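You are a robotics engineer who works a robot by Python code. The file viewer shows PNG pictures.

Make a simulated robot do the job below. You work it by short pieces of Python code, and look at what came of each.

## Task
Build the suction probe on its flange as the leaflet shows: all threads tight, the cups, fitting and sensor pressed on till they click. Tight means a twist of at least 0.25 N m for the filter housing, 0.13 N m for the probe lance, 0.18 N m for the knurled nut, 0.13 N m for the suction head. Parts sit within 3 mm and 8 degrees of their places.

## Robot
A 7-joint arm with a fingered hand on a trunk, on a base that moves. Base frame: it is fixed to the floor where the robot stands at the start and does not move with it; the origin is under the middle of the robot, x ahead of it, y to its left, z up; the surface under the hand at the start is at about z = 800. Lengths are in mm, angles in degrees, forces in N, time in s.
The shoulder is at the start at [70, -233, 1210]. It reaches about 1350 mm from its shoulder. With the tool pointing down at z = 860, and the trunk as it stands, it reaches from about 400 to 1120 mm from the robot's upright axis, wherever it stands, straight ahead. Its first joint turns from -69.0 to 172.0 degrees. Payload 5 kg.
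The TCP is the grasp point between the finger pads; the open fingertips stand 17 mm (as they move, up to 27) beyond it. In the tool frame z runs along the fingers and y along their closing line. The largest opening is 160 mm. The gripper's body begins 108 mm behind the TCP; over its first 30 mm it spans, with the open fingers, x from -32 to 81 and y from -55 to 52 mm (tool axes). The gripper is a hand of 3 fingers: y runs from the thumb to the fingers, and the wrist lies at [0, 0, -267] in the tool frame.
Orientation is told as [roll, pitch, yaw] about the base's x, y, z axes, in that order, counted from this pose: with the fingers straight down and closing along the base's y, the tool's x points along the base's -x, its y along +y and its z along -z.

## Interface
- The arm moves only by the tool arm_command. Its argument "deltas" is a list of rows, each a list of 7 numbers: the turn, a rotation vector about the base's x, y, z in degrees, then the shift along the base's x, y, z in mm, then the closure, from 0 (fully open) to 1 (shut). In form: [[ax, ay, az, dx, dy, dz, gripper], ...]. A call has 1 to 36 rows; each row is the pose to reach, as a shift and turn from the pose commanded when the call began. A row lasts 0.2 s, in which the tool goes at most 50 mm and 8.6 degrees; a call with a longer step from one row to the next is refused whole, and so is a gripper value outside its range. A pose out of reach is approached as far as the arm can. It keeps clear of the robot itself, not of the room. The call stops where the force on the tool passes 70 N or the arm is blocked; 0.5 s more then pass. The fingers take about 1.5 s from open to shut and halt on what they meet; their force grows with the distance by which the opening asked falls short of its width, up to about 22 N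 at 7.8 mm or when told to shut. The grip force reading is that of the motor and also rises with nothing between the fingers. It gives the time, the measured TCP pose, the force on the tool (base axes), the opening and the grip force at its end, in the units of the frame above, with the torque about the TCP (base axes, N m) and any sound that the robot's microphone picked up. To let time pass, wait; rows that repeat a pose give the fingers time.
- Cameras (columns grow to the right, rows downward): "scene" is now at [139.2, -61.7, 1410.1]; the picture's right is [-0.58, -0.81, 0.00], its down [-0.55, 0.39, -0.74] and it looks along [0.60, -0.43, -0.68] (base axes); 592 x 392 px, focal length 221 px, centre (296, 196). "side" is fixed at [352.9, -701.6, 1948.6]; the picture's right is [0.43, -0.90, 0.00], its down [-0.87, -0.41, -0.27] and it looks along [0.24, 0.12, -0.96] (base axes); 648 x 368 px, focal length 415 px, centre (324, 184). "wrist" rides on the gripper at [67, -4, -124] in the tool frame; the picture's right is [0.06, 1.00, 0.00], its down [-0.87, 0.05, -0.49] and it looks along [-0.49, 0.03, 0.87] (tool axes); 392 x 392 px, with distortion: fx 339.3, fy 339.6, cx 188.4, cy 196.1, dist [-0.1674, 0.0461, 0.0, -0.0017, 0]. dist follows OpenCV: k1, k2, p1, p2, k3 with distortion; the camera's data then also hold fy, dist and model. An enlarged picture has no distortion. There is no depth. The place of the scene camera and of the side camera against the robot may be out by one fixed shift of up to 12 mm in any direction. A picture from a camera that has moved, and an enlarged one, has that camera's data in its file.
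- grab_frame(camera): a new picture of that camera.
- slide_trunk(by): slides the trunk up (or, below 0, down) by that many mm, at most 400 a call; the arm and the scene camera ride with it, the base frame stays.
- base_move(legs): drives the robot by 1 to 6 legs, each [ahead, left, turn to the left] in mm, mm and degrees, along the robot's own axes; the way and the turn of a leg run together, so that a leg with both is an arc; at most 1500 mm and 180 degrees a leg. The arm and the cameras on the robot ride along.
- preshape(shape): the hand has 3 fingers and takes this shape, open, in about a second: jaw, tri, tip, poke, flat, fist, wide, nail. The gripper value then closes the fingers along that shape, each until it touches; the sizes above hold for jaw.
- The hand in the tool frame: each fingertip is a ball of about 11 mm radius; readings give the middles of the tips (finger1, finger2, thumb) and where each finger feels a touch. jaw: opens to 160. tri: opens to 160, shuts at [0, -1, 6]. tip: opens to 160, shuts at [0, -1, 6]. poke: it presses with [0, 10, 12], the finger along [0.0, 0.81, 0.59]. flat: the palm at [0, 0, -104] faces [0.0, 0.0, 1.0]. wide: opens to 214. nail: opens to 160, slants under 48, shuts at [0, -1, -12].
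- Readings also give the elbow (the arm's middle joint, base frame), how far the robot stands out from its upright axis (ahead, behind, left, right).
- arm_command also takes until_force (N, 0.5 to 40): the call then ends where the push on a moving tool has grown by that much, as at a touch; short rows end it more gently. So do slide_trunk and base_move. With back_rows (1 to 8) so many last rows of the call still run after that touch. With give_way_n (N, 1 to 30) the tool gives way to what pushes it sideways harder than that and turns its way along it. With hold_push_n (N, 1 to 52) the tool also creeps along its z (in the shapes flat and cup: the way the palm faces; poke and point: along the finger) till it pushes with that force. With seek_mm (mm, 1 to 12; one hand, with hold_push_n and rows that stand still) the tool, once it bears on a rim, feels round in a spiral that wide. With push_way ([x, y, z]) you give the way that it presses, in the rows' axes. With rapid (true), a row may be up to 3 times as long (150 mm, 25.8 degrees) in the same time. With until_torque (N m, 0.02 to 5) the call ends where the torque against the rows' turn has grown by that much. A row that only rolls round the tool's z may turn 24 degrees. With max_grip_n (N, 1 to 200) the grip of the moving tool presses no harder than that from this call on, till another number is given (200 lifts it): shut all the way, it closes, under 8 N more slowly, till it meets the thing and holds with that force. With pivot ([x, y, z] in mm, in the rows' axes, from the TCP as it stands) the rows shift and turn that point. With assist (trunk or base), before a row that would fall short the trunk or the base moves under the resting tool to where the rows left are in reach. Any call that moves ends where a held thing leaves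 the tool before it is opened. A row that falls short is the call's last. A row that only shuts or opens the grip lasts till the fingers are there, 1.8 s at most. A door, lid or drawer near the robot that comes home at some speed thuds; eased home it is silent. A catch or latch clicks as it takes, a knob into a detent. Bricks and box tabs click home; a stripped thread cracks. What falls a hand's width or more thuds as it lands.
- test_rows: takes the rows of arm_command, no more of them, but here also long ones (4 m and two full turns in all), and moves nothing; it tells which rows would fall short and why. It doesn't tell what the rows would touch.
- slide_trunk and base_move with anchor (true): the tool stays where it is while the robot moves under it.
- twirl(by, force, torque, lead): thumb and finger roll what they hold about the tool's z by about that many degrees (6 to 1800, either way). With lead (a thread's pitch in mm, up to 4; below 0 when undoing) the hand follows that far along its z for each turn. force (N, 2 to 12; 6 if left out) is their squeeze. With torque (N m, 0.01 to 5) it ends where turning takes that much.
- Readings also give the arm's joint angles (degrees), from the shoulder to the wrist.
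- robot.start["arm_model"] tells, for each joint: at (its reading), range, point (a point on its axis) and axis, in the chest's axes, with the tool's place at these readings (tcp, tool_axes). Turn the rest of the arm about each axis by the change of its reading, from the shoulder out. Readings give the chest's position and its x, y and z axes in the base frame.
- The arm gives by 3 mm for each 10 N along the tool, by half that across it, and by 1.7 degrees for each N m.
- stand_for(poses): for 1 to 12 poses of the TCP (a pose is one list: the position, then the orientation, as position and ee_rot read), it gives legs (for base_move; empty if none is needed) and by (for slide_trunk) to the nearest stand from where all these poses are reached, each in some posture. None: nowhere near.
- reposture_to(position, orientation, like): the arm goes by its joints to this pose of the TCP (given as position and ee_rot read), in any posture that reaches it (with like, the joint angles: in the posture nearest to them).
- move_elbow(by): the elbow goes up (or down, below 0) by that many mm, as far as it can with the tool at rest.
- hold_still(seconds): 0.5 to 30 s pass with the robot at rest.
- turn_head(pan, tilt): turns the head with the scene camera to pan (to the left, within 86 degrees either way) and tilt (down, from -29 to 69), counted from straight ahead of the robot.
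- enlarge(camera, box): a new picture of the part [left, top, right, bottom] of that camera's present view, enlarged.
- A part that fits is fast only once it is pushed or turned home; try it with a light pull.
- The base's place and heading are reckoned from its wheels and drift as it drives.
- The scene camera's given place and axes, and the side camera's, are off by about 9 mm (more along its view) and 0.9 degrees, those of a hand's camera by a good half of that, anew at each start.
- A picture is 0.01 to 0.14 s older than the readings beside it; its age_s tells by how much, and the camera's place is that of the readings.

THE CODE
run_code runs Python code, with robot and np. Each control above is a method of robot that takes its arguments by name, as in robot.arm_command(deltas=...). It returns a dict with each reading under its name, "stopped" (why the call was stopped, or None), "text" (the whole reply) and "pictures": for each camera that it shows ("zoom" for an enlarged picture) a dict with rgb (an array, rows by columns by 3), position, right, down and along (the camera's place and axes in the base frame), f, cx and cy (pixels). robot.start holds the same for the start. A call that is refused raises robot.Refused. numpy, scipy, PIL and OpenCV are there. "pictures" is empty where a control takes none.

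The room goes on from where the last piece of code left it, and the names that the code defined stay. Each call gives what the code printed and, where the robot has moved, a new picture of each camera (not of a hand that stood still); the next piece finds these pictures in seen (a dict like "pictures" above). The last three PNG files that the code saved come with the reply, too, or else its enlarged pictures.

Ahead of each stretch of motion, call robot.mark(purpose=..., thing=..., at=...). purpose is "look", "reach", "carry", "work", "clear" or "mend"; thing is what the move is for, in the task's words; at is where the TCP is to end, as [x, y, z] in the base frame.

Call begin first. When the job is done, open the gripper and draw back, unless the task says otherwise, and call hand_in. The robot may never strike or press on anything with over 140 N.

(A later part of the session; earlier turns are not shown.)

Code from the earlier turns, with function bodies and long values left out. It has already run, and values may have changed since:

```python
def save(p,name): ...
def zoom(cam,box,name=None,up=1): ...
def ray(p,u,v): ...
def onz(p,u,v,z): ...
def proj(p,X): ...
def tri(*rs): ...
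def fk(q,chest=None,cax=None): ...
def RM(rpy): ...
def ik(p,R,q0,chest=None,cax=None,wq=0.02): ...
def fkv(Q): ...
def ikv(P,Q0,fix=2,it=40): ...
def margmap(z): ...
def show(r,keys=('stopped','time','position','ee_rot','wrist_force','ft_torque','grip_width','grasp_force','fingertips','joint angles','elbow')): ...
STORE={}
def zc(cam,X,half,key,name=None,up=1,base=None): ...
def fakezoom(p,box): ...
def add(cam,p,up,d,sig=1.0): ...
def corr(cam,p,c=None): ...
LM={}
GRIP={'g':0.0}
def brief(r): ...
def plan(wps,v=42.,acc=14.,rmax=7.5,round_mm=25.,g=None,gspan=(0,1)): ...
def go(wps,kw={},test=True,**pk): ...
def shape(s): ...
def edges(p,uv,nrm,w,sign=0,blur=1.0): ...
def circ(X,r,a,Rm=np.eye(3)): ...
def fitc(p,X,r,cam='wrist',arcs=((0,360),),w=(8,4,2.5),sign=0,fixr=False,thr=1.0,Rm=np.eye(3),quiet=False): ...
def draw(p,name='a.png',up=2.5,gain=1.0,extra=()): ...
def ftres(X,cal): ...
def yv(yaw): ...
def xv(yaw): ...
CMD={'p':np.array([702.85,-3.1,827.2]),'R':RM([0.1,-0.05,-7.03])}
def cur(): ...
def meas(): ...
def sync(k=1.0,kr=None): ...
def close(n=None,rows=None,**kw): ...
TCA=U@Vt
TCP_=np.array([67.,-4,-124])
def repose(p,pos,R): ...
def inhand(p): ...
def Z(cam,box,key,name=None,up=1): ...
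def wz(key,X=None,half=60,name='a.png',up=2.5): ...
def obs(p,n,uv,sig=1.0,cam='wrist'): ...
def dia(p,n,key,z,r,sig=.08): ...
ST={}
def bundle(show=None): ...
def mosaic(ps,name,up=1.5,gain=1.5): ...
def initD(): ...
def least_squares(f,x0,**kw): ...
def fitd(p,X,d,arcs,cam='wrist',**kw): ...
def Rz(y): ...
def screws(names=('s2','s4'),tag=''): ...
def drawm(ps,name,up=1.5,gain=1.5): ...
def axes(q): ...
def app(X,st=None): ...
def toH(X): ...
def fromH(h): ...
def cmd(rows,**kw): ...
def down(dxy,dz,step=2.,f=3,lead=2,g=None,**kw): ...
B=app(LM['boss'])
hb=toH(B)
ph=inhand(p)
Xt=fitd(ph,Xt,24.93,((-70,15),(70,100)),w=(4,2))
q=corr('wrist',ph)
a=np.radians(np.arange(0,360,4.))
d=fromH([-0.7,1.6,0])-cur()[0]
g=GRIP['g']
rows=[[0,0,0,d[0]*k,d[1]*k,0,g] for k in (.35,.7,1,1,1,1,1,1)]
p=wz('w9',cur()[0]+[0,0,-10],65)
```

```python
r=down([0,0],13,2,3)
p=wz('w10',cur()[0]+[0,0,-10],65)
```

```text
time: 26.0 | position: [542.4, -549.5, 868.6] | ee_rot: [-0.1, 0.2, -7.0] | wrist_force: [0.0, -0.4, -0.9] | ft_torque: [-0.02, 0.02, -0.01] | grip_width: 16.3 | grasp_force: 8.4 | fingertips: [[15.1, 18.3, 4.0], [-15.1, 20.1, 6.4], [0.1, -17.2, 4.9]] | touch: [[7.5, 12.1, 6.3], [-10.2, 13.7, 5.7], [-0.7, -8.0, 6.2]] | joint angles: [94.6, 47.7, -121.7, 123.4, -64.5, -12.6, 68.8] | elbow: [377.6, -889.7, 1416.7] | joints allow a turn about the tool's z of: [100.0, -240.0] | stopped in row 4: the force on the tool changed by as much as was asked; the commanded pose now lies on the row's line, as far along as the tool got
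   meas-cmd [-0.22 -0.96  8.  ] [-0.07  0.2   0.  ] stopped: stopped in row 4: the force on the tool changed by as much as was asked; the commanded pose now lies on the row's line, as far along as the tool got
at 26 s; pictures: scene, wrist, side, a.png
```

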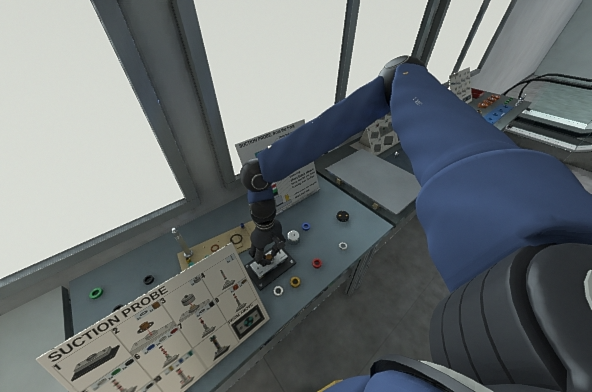

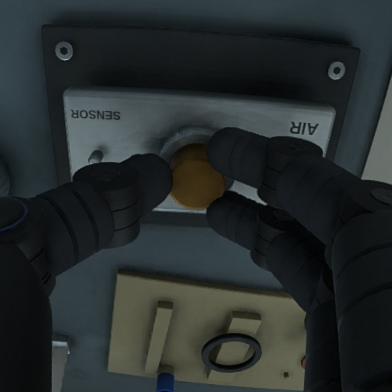

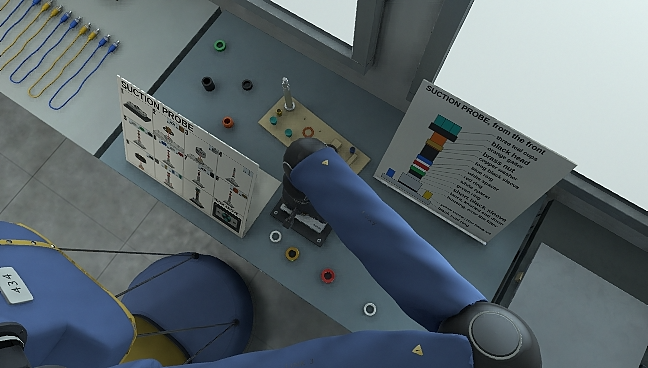

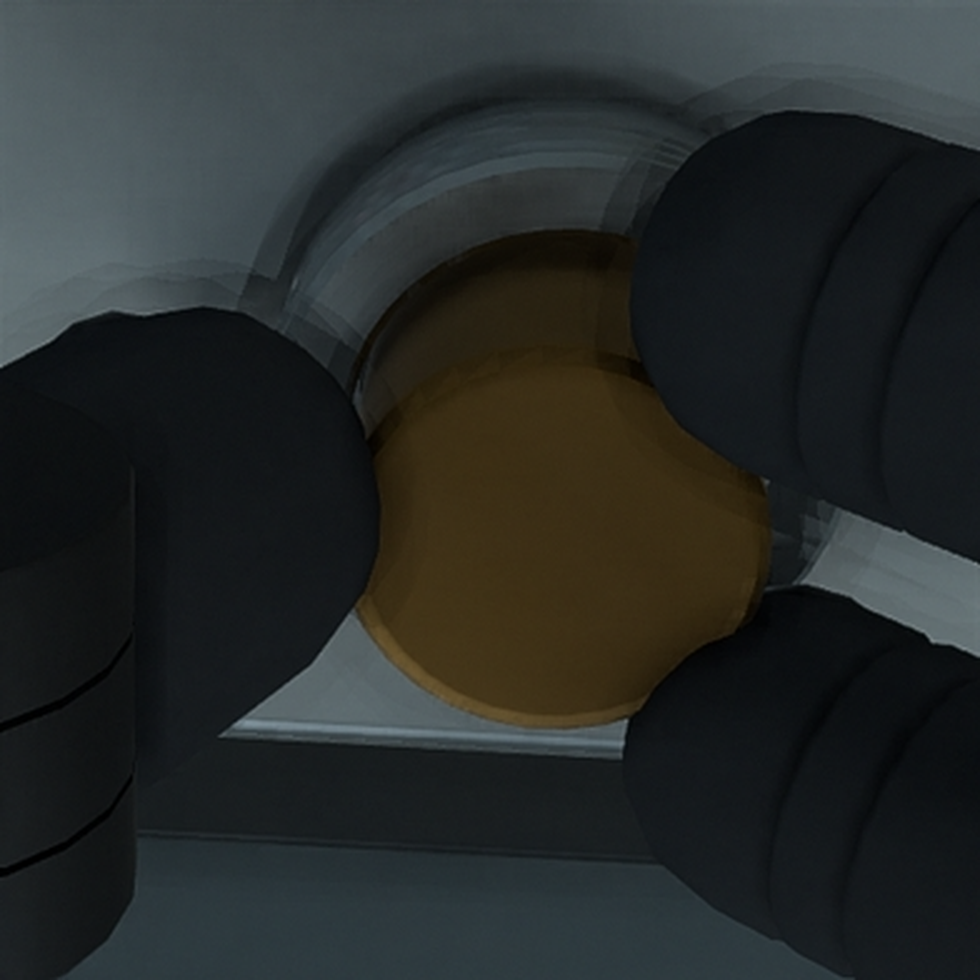

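```python
q=corr('wrist',inhand(STORE['w3f']))
for (u,v),xx in (((1115,398),-27),((1035,685),3),((45,505),-14)):
    o,d=ray(q,u/3,v/3);print('knuckle cap',o+d*(xx-o[0])/d[0])
def G(w): return 1-w/160.
def release(w,n=1): return [[0,0,0,0,0,0,G(w)]]*n
robot.mark(purpose='clear',thing='filter',at=[543,-549,900])
r=cmd(release(30))
robot.mark(purpose='reach',thing='seal ring',at=[729,-527,875])
T=LM['seal']-3*yv(-28);T[2]=875
r=go([(cur()[0]+[0,0,45],-7),((650,-545,915),-20),(T,-28)],g=G(64),round_mm=15,v=36)
p=wz('w11',LM['seal'],70)
zc('scene',[543,-548,850],18,'sc11','b.png',2)
```

```text
knuckle cap [-27.    48.18  14.61]
knuckle cap [ 3.   49.11 13.38]
knuckle cap [-14.   -41.69  21.21]
time: 27.2 | position: [542.5, -549.4, 868.8] | ee_rot: [-0.1, 0.2, -7.0] | wrist_force: [0.2, 0.4, -0.3] | mean force: [-0.31, -0.22, -0.05] | ft_torque: [0.0, 0.02, 0.01] | grip_width: 29.2 | grasp_force: 0.1 | fingertips: [[15.5, 24.7, 5.9], [-15.0, 25.6, 5.7], [-0.1, -27.2, 4.5]] | joint angles: [94.6, 47.7, -121.7, 123.4, -64.5, -12.6, 68.8] | elbow: [377.6, -889.7, 1416.7] | joints allow a turn about the tool's z of: [100.0, -240.0]
   meas-cmd [-0.12 -0.86  0.2 ] [-0.07  0.2   0.  ] stopped: None
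time: 29.5 | position: [729.1, -526.3, 874.3] | ee_rot: [0.1, 0.2, -28.0] | wrist_force: [0.7, 0.6, -0.4] | ft_torque: [-0.02, -0.03, -0.01] | grip_width: 64.3 | grasp_force: 0.0 | fingertips: [[15.0, 42.9, 5.9], [-14.6, 41.6, 5.6], [-0.1, -44.0, 5.5]] | joint angles: [93.6, 35.8, -116.6, 100.1, -65.4, -1.4, 81.2] | elbow: [470.5, -812.6, 1415.8] | joints allow a turn about the tool's z of: [90.0, -260.0]
   meas-cmd [ 0.77  0.25 -0.7 ] [ 0.18  0.13 -0.  ] stopped: None
at 29 s; pictures: scene, wrist, side, a.png, b.png
```

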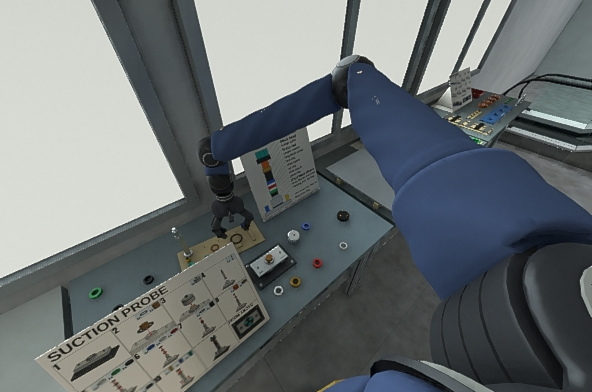

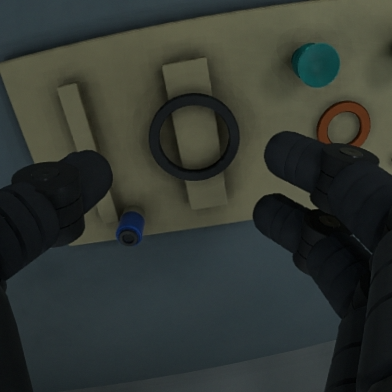

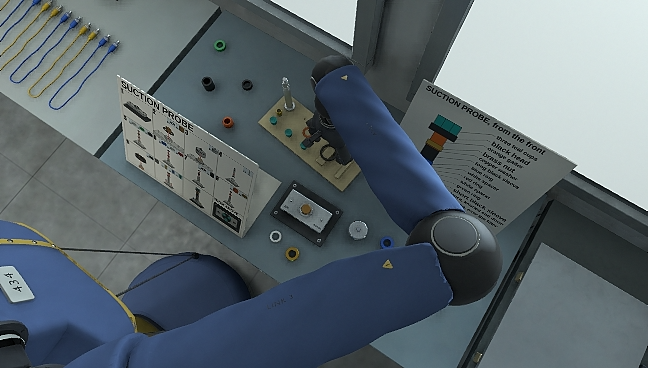

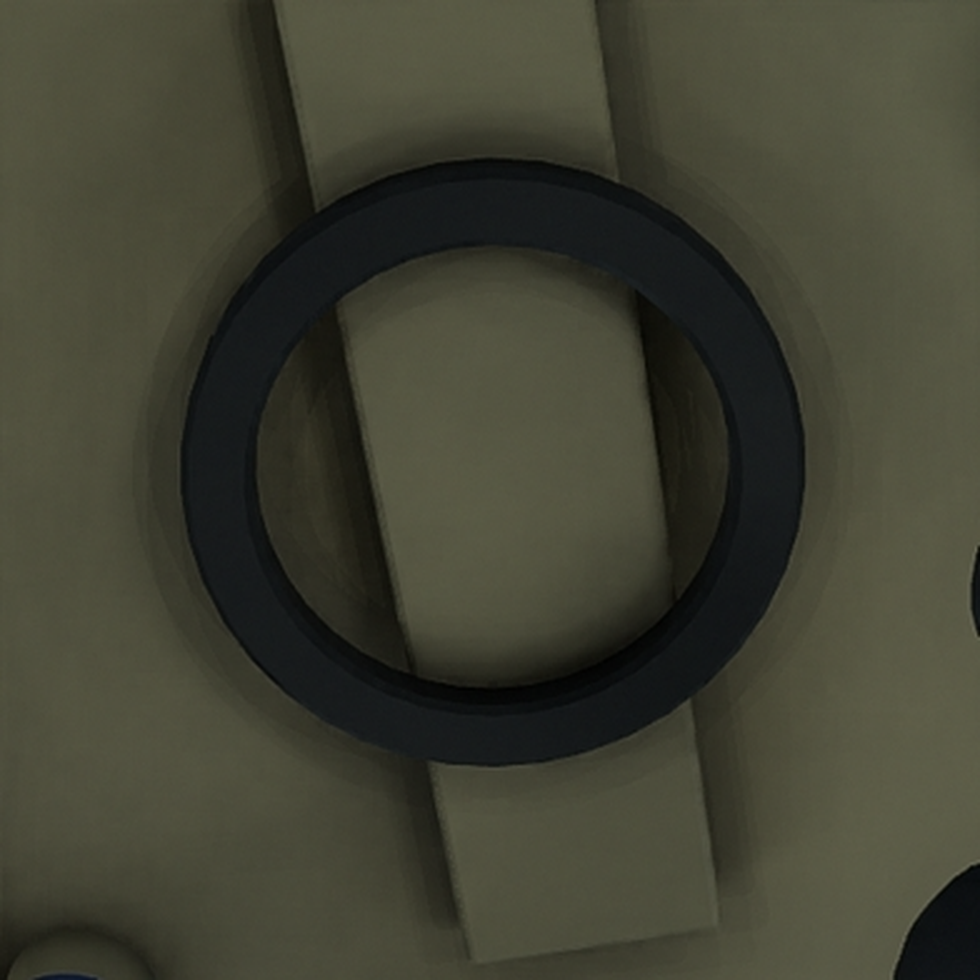

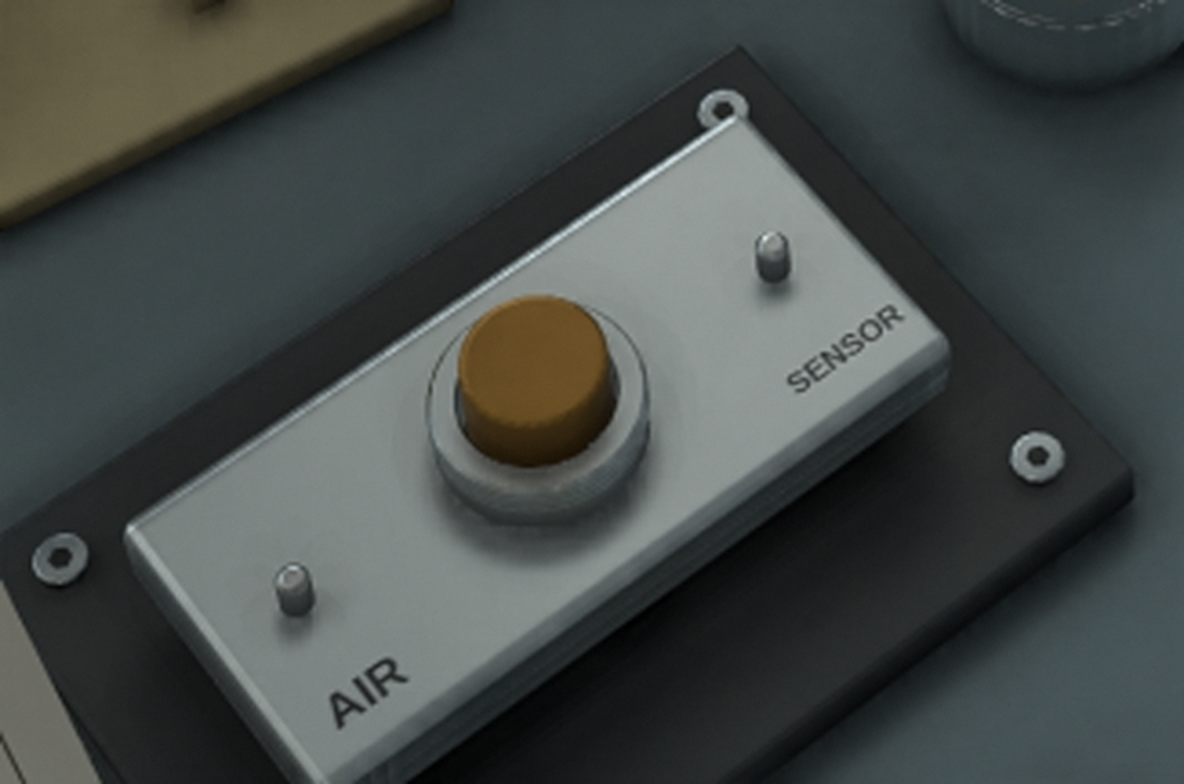

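```python
p=STORE['w11']
X,r_,uv=fitc(p,LM['seal'],25.6,arcs=((-130,70),),w=(12,5,2),sign=1,thr=.5);obs(p,'seal',uv,1.);dia(p,'seal','sealO',X[2],r_,.08)
X2,r2,uv=fitc(p,X,19.5,arcs=((80,230),),w=(6,3,2),sign=-1,thr=.5)
for dz in (3,4,5): fitc(p,X-[0,0,dz],r_,arcs=((100,210),),w=(6,3,2),sign=1,thr=.5,fixr=True)
pw=wz('w11w',LM['washer'],40,None);X,r_,uv=fitc(pw,LM['washer'],16,arcs=((110,300),),w=(14,6,2));X,r_,uv=fitc(pw,X,10.7,arcs=((60,240),),w=(8,4,2));obs(pw,'washer',uv,1.5)
pcu=wz('w11c',LM['cup3'],36,None);X,r_,uv=fitc(pcu,LM['cup3'],10.3,arcs=((-30,150),),w=(14,6,2));obs(pcu,'cup3',uv,1.5);dia(pcu,'cup3','cupO',X[2],r_)
pbf=wz('w11b',LM['bluefit'],33,None);X,r_,uv=fitc(pbf,LM['bluefit'],5.8,w=(14,6,2),thr=.5)
drawm([pw,pcu,pbf],'b.png',1.6,2);draw(p,'a.png',2.5,2.5)
```

```text
circle [ 728.83 -523.03  818.91] d=51.21 n 67 med res 0.16
circle [ 728.76 -522.96  818.91] d=39.33 n 43 med res 0.16
circle [ 728.66 -522.95  815.91] d=51.21 n 37 med res 0.01
circle [ 728.86 -523.01  814.91] d=51.21 n 37 med res 0.22
circle [ 729.05 -523.05  813.91] d=51.21 n 37 med res 0.13
circle [ 761.31 -438.55  810.19] d=32.46 n 58 med res 0.09
circle [ 761.3  -438.3   810.19] d=22.03 n 60 med res 0.25
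circle [ 713.48 -450.1   832.11] d=21.53 n 60 med res 0.22
circle [ 764.89 -582.96  833.06] d=12.60 n 120 med res 0.15
at 29 s; pictures: b.png, a.png
```

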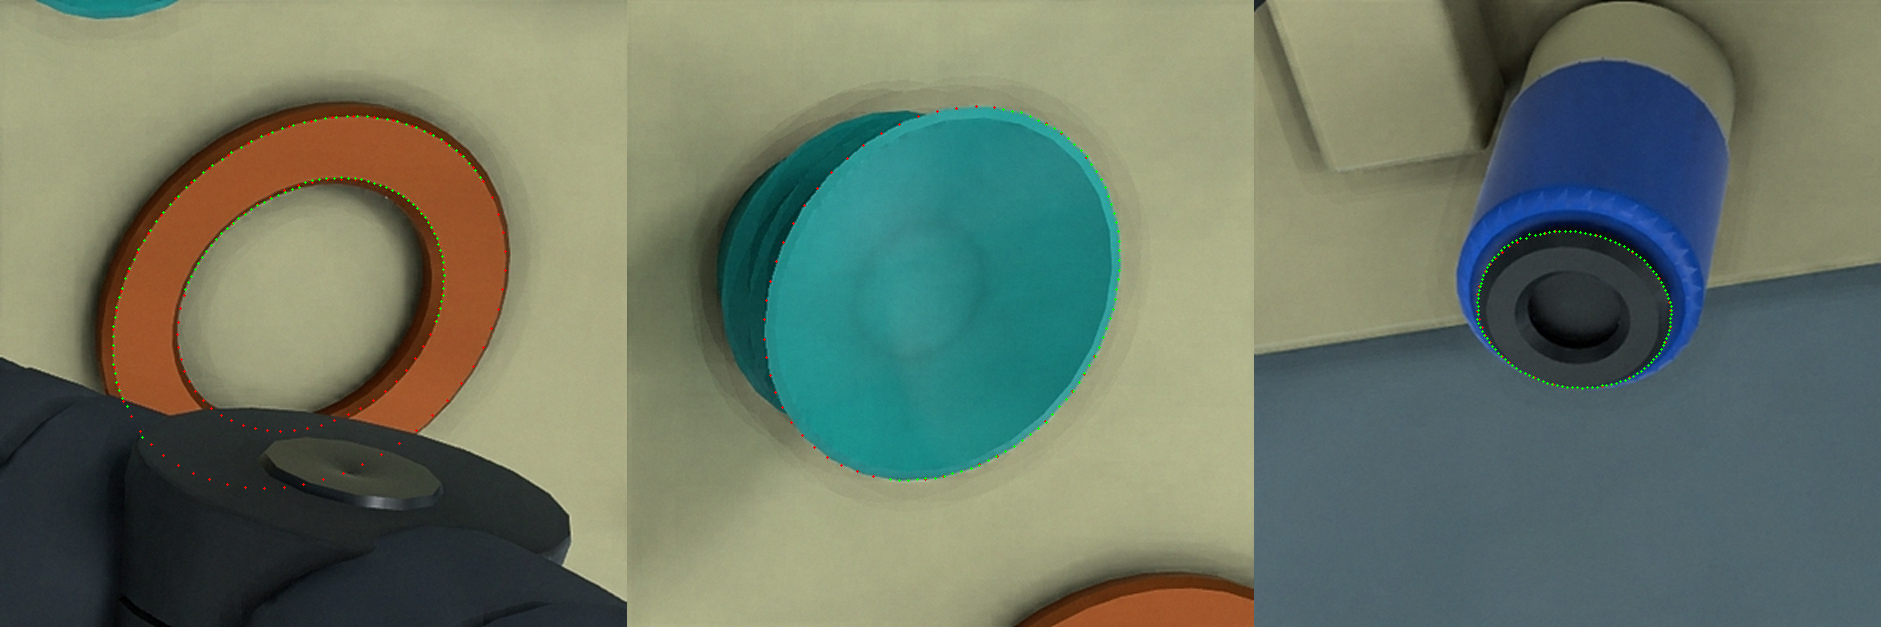

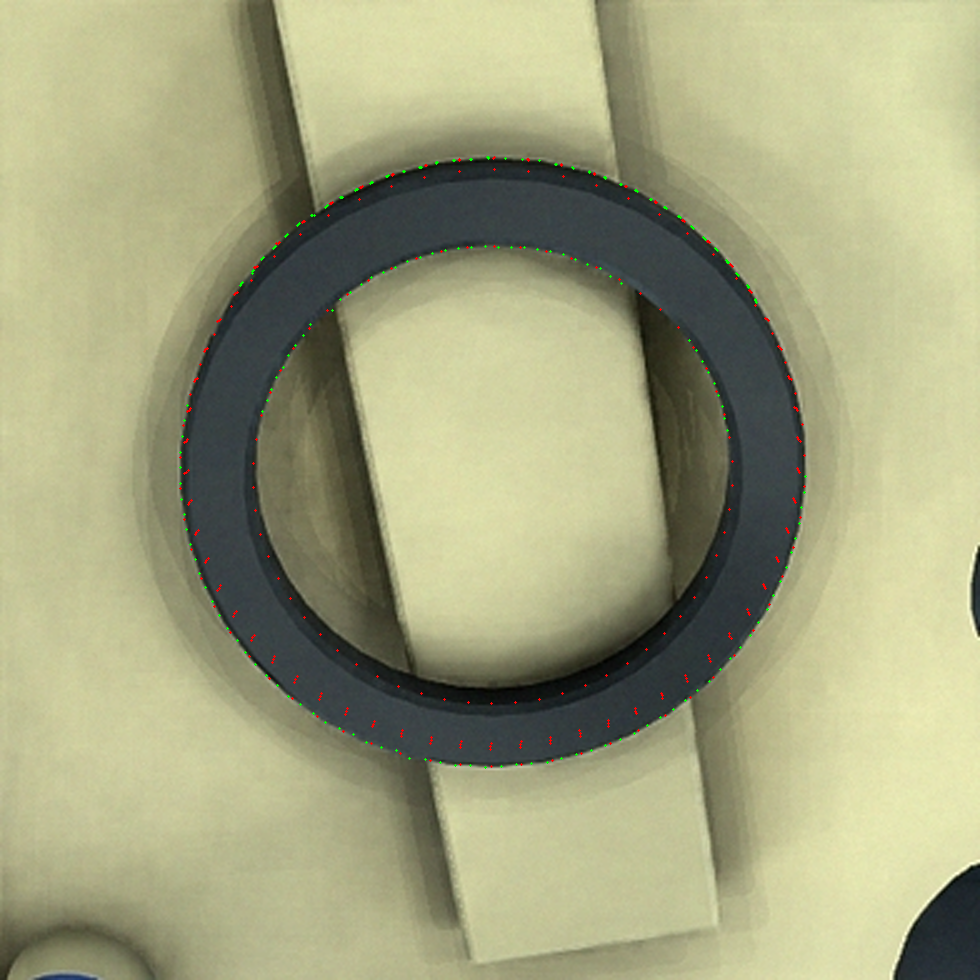

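```python
def cpos(d):
    R=d/2+8.7;return (R-np.sqrt(R*R-15**2)-1)/2+0.8
Xs=np.array([728.8,-523.0,818.9])
T=Xs-cpos(51.2)*yv(-28);T[2]=831
robot.mark(purpose='reach',thing='seal ring',at=[T[0],T[1],825])
r=go([(T,-28)],v=18,acc=8)
r=down([0,0],9,1.5,2)
```

```text
time: 30.6 | position: [727.2, -525.4, 829.2] | ee_rot: [0.2, 0.1, -27.9] | wrist_force: [0.2, 0.2, -0.3] | ft_torque: [0.02, -0.02, 0.0] | grip_width: 64.3 | grasp_force: 0.1 | fingertips: [[15.0, 42.9, 5.9], [-14.6, 41.6, 5.6], [-0.1, -44.0, 5.5]] | joint angles: [90.6, 34.8, -117.9, 98.0, -62.6, -3.4, 80.2] | elbow: [474.8, -805.1, 1392.0] | joints allow a turn about the tool's z of: [100.0, -260.0]
   meas-cmd [-0.65 -0.61 -1.8 ] [ 0.22 -0.01  0.1 ] stopped: None
time: 32.1 | position: [728.2, -525.4, 826.7] | ee_rot: [0.3, 0.0, -27.9] | wrist_force: [-0.8, 0.2, 2.0] | ft_torque: [0.01, -0.03, 0.05] | grip_width: 64.3 | grasp_force: 0.0 | fingertips: [[15.0, 42.9, 5.9], [-14.6, 41.6, 5.6], [-0.1, -44.0, 5.5]] | touch: [-, [-15.7, 41.7, 18.0], -] | joint angles: [90.4, 34.9, -117.9, 97.7, -62.4, -3.5, 79.9] | elbow: [475.5, -807.2, 1387.4] | joints allow a turn about the tool's z of: [100.0, -260.0] | stopped in row 5: the force on the tool changed by as much as was asked; the commanded pose now lies on the row's line, as far along as the tool got
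   meas-cmd [ 0.35 -0.61  4.7 ] [ 0.27 -0.14  0.1 ] stopped: stopped in row 5: the force on the tool changed by as much as was asked; the commanded pose now lies on the row's line, as far along as the tool got
at 32 s; pictures: scene, wrist, side
```

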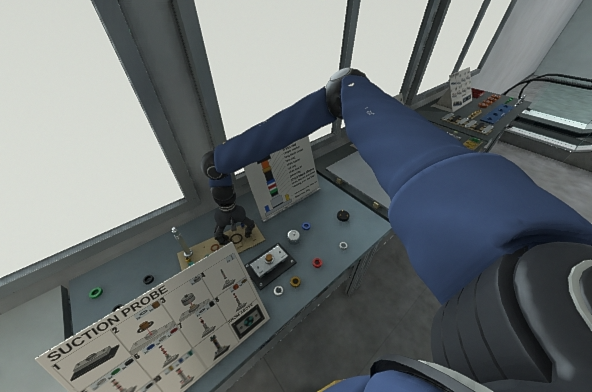

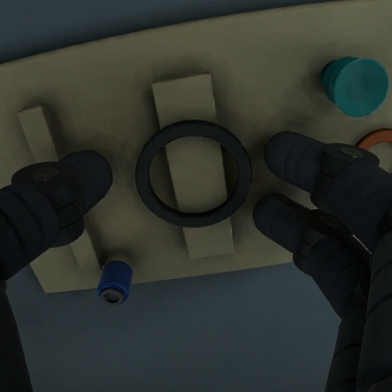

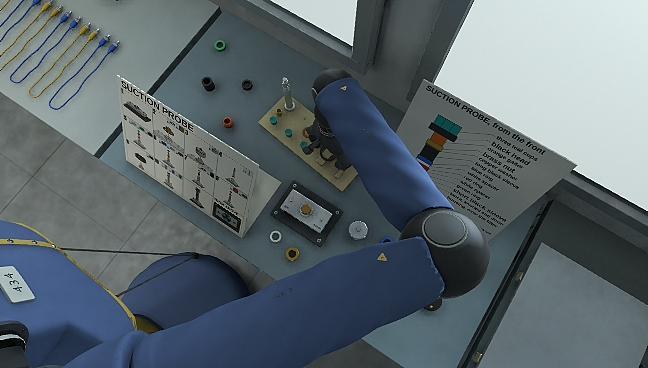

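```python
r=close(6,[[0,0,0,0,0,0.4,GRIP['g']]])
p=wz('w12',cur()[0]+[0,0,-7],85)
```

```text
time: 33.0 | position: [729.0, -525.8, 826.7] | ee_rot: [0.3, 0.0, -27.9] | wrist_force: [0.6, 0.5, 0.4] | ft_torque: [0.0, -0.02, -0.01] | grip_width: 49.1 | grasp_force: 0.1 | fingertips: [[14.7, 34.1, 5.6], [-14.8, 34.4, 5.5], [0.1, -36.9, 5.5]] | joint angles: [90.4, 34.8, -117.9, 97.7, -62.5, -3.4, 79.9] | elbow: [475.0, -809.1, 1391.1] | joints allow a turn about the tool's z of: [100.0, -260.0]
   meas-cmd [ 1.15 -1.01 -0.4 ] [ 0.27 -0.14  0.1 ] stopped: None
at 33 s; pictures: scene, wrist, side, a.png
```

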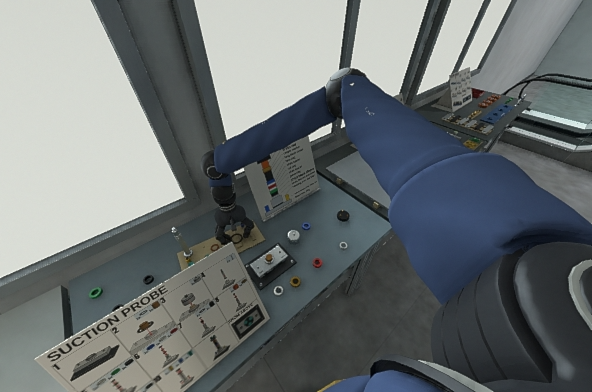

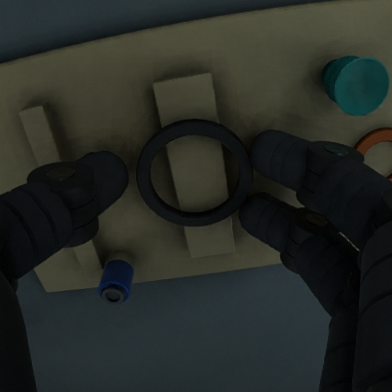

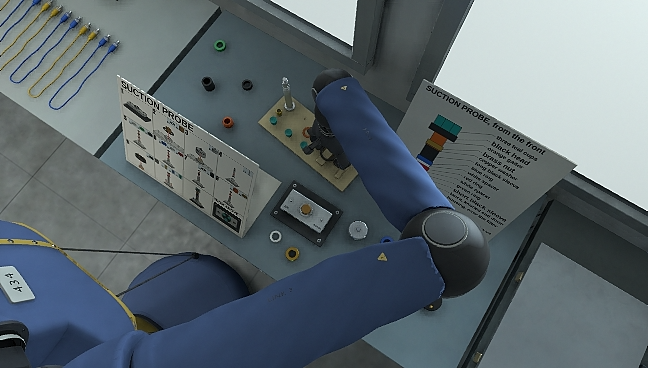

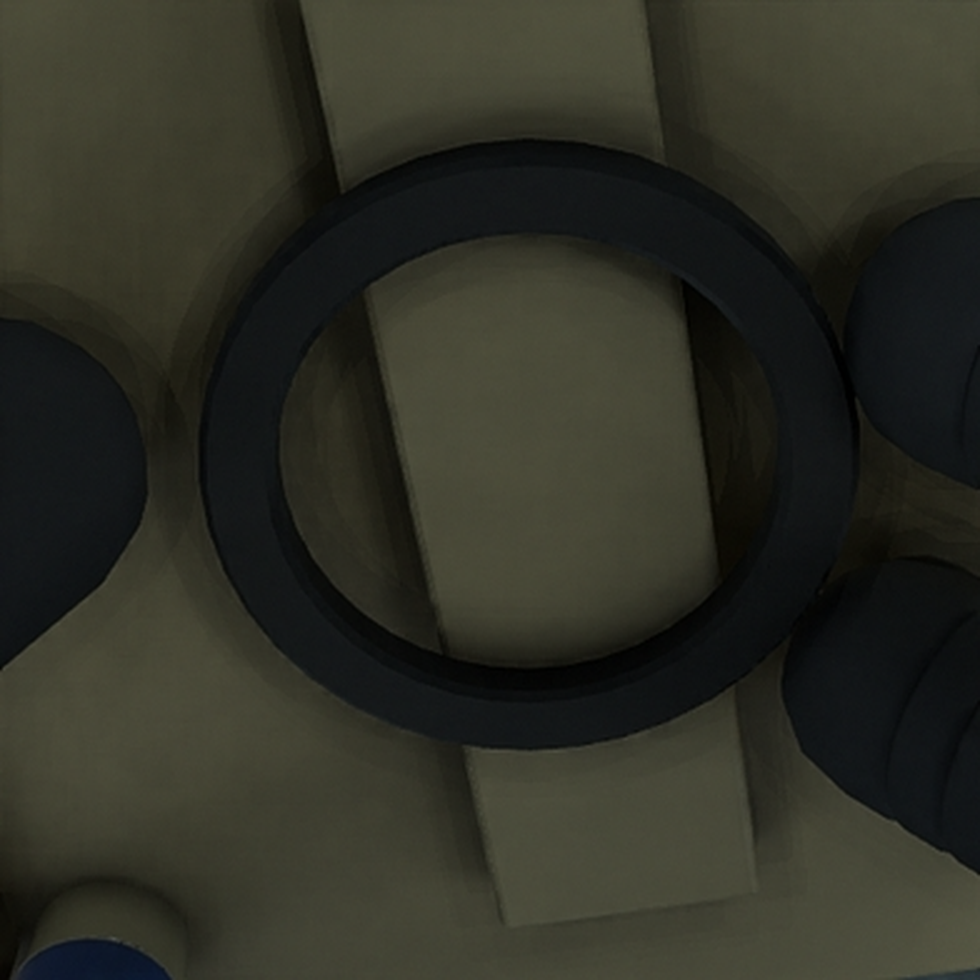

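```python
r=brief(robot.hold_still(seconds=0.8))
p=wz('w12',cur()[0]+[0,0,-7],85)
```

```text
time: 34.0 | position: [729.0, -525.6, 826.9] | ee_rot: [0.2, 0.0, -27.9] | wrist_force: [0.4, -0.2, -0.2] | mean force: [0.03, 0.34, 0.06] | ft_torque: [-0.01, -0.01, 0.04] | grip_width: 42.8 | grasp_force: 6.2 | fingertips: [[15.4, 32.0, 6.1], [-14.3, 30.6, 5.6], [-0.2, -33.3, 4.6]] | touch: [[11.0, 24.9, 5.4], [-11.5, 23.5, 6.0], [0.1, -22.7, 4.8]] | joint angles: [90.4, 34.8, -117.9, 97.7, -62.5, -3.4, 79.9] | elbow: [475.0, -809.1, 1391.1]
at 34 s; pictures: scene, wrist, side, a.png
```

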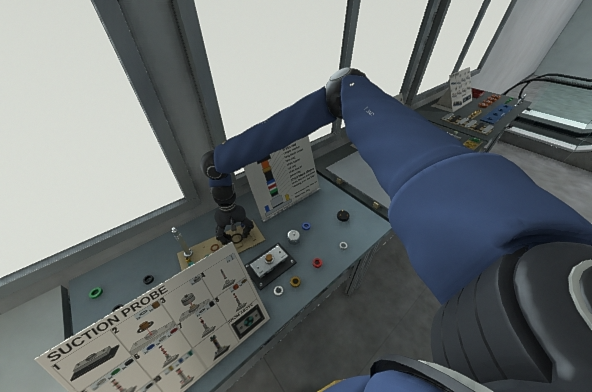

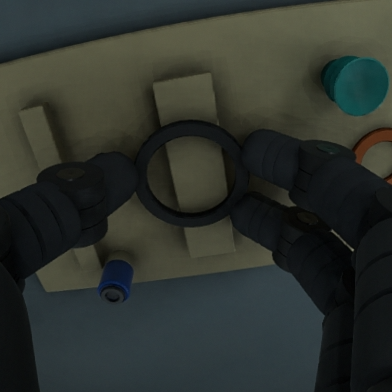

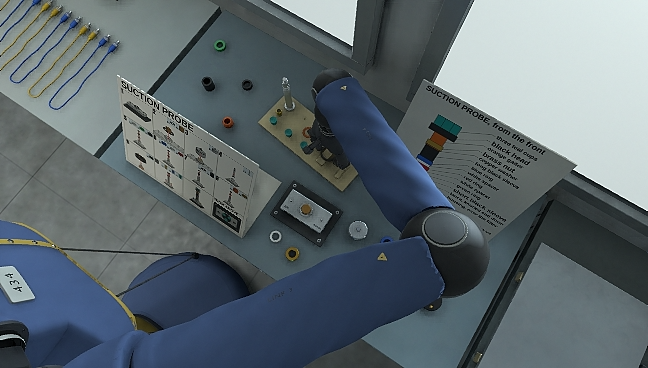

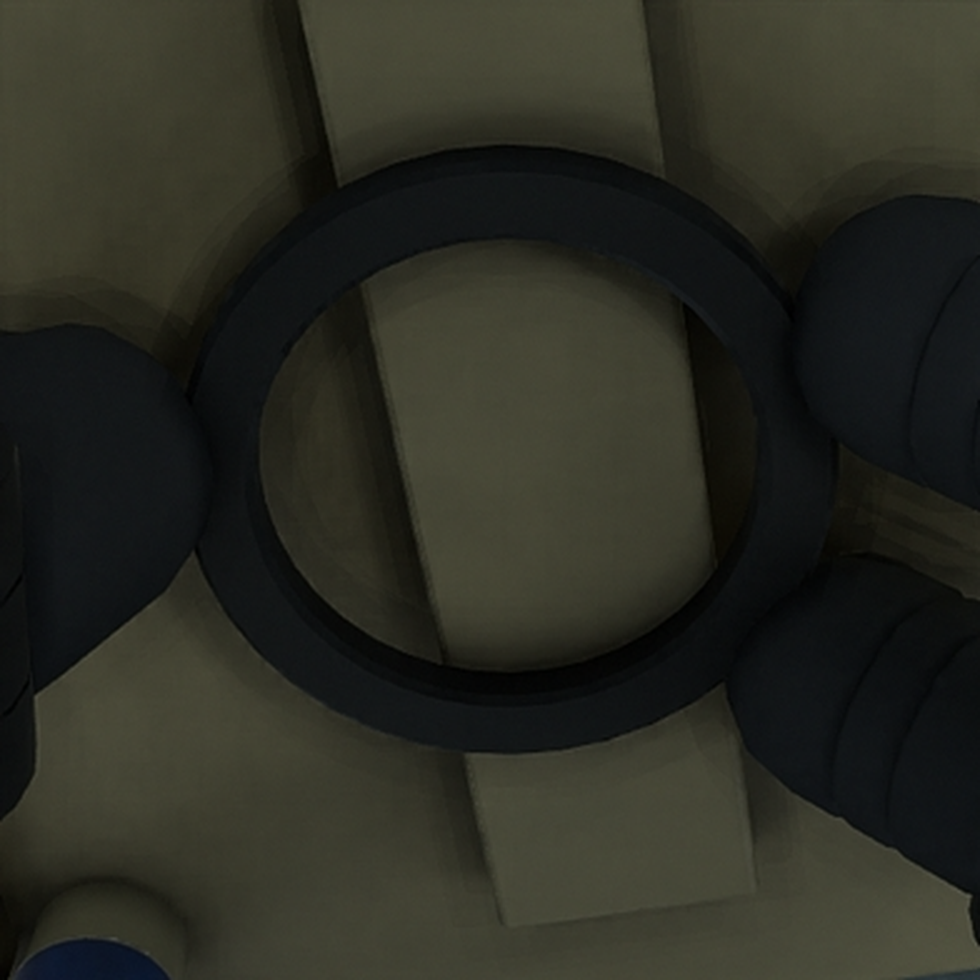

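```python
ph=inhand(STORE['w12']);q=corr('wrist',ph)
Xs=fitd(ph,onz(q,510/2.5,460/2.5,-5),51.2,((-75,10),(140,225)) [:1]+((-75,10),),w=(8,4,2),sign=1,thr=.5)
Xi=fitd(ph,Xs,39.33,((110,260),),w=(6,3,2),sign=-1,thr=.5)
draw(ph,'c.png',2.5,2.5)
T=LM['boss']-Rz(53)@np.array([Xi[0],Xi[1],0]);T[2]=880
robot.mark(purpose='carry',thing='seal ring',at=[T[0],T[1],855])
r=go([(cur()[0]+[0,0,50],-26),((640,-540,905),15),(T+[0,0,22],50),(T,53)],round_mm=14,v=36)
p=wz('w13',cur()[0]+[0,0,-12],85)
zc('scene',[543,-548,865],22,'sc13','b.png',2)
```

```text
circle d=51.20 (50.03 at z=-5.0) -> [-0.74  1.44 -8.04]
circle d=39.33 (39.27 at z=-8.0) -> [-0.39  1.47 -8.24]
time: 37.2 | position: [547.3, -545.6, 877.3] | ee_rot: [0.3, -0.1, 53.0] | wrist_force: [0.2, -0.1, 0.4] | ft_torque: [-0.01, 0.0, 0.01] | grip_width: 42.8 | grasp_force: 6.3 | fingertips: [[15.4, 32.0, 6.1], [-14.3, 30.6, 5.6], [0.3, -30.9, 5.5]] | touch: [[11.3, 25.2, 6.7], [-10.6, 24.5, 6.0], [0.0, -22.9, 5.7]] | joint angles: [96.8, 47.0, -123.0, 123.8, -63.8, -11.2, 9.6] | elbow: [385.0, -885.5, 1434.0] | joints allow a turn about the tool's z of: [160.0, -180.0]
   meas-cmd [ 1.73  0.53 -2.7 ] [0.26 0.18 0.  ] stopped: None
at 37 s; pictures: scene, wrist, side, c.png, a.png, b.png
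```

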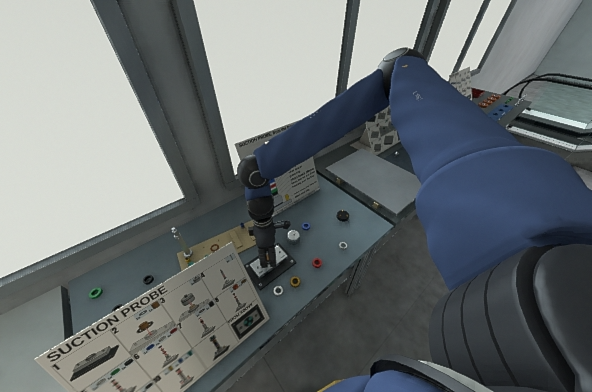

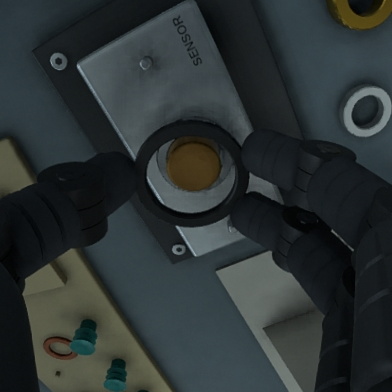

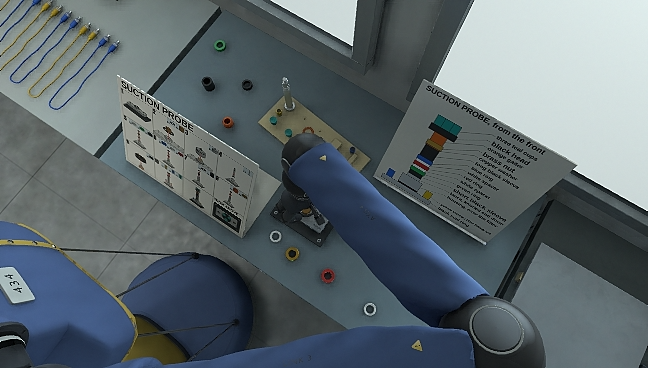

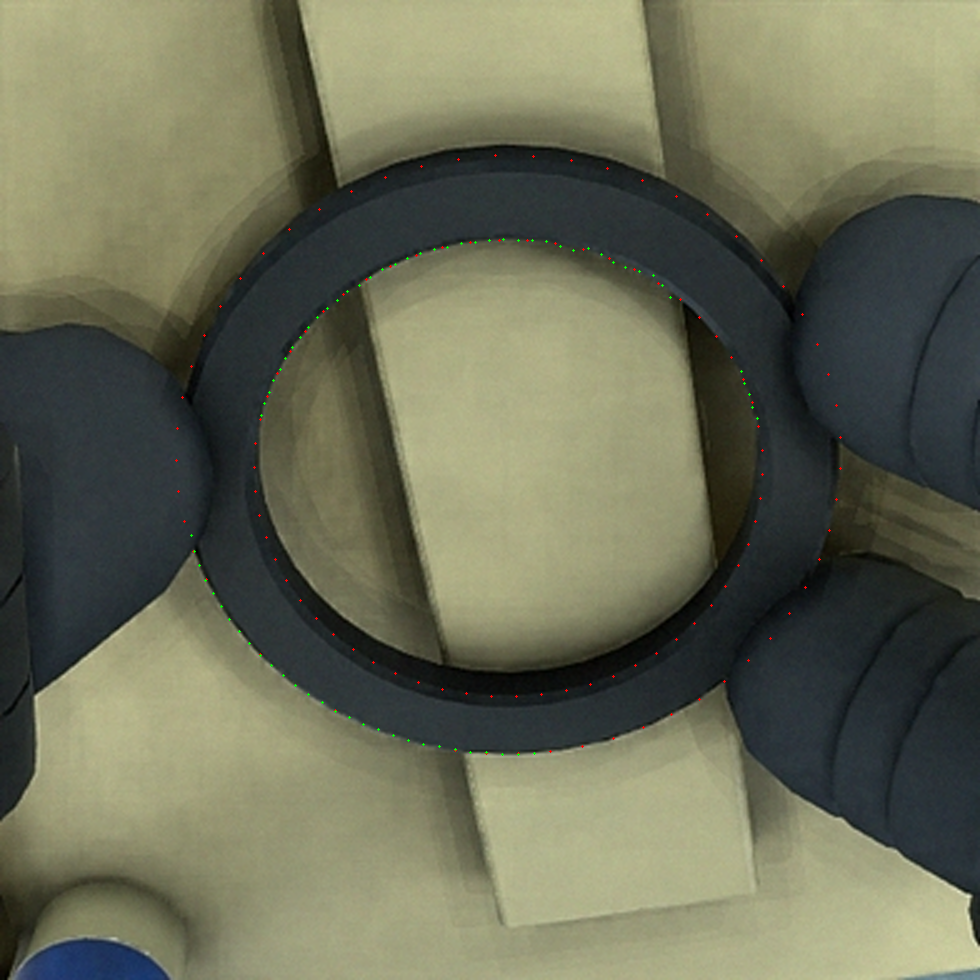

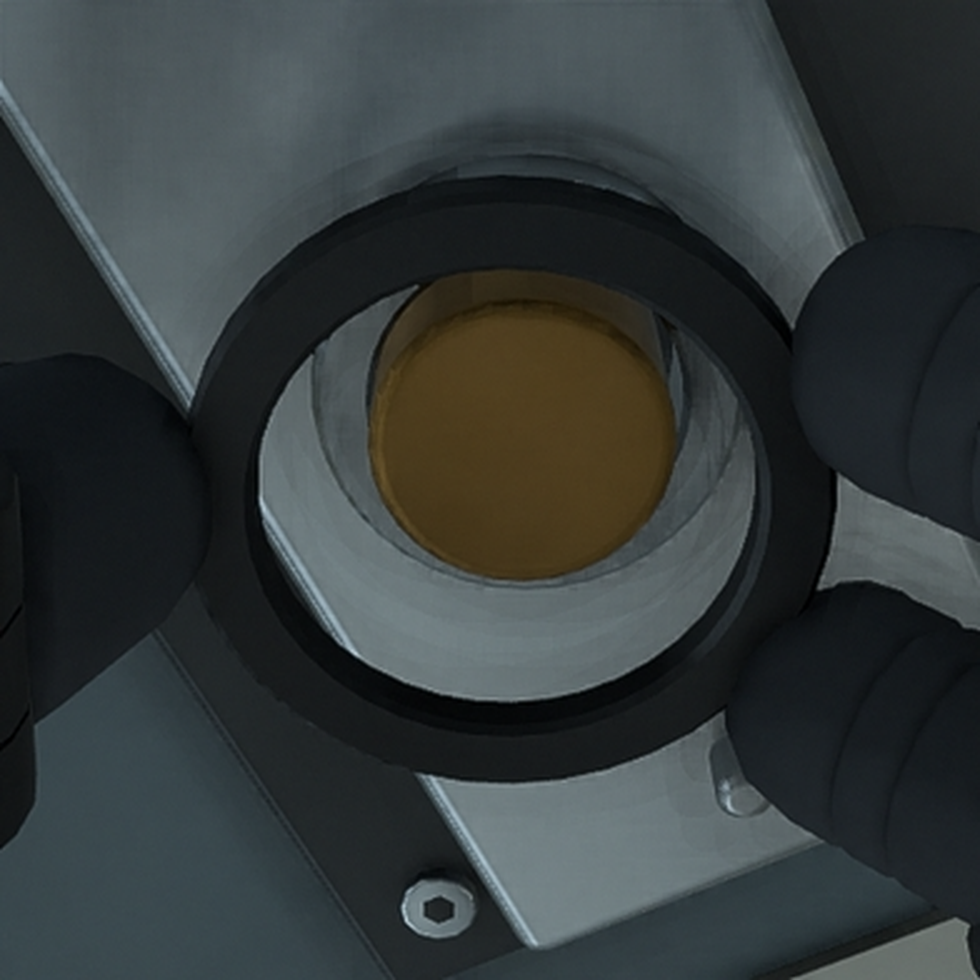

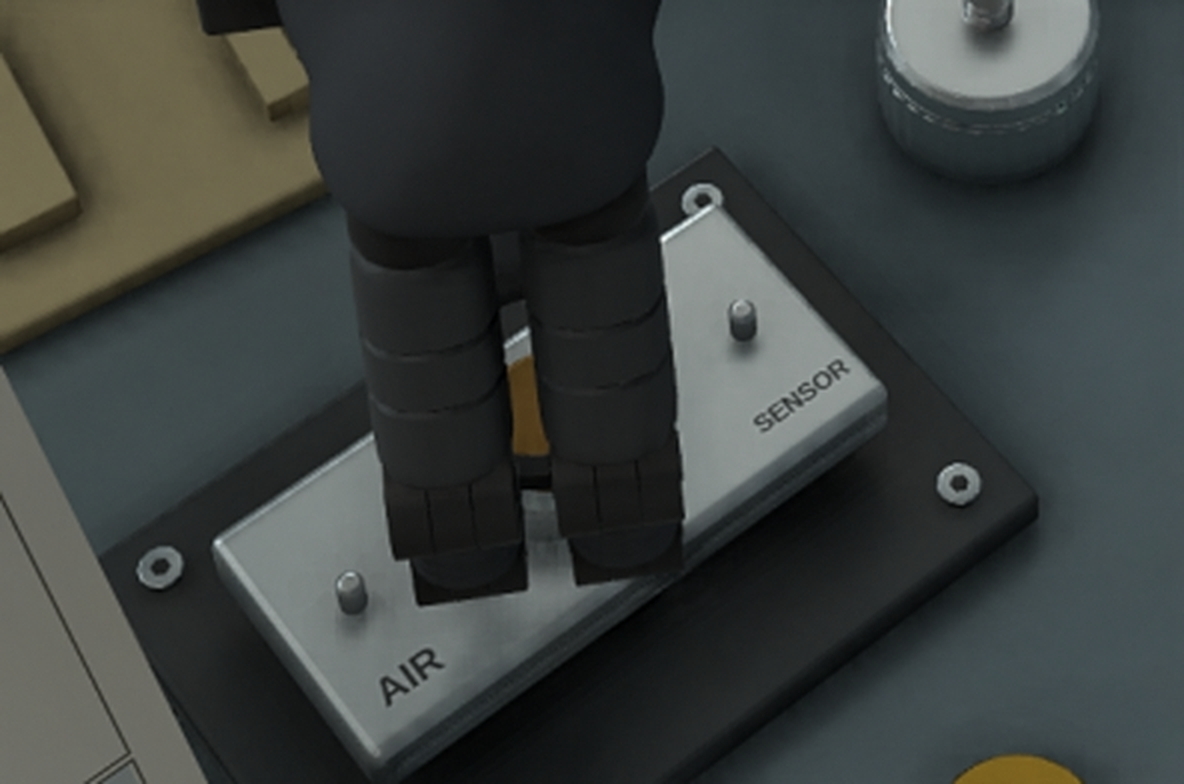

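```python
def settle(k=0.7):
    p=robot.grab_frame(camera='wrist')['pictures']['wrist'];A=np.array([p['right'],p['down'],p['along']]).T
    m=(p['position']-A@TCA.T@TCP_+meas()[0])/2;e=m-CMD['p'];CMD['p']=CMD['p']+k*e;print('settle',e,'->',CMD['p'])
settle()
ps=screws(('s1','s3'),'13')
p=wz('w13',cur()[0]+[0,0,-16],62,None)
Xf=fitd(p,onz(corr('wrist',STORE['w13']),*proj(corr('wrist',p),[LM['boss']+[0,0,12]])[0],860),24.93,((-70,170),),w=(22,10,4,2))
pS=wz('w13s',LM['sens'],33,None);pn=wz('w13n',LM['white1'],40,None)
draw(p,'a.png',2.5,1.8);drawm(ps+[pS,pn],'b.png',1.2)
print(proj(corr('wrist',pS),LM['sens'])*1.2+[940,0])
```

```text
settle [ 1.93 -0.03 -2.16] -> [ 546.92 -546.15  878.49]
circle [ 599.24 -478.24  810.87] d=4.04 n 120 med res 0.41
circle [ 582.74 -622.17  810.89] d=4.02 n 120 med res 0.51
circle d=24.93 (25.39 at z=860.0) -> [ 543.3  -546.81  862.58]
[[1180.16  241.75]]
at 37 s; pictures: a.png, b.png
```

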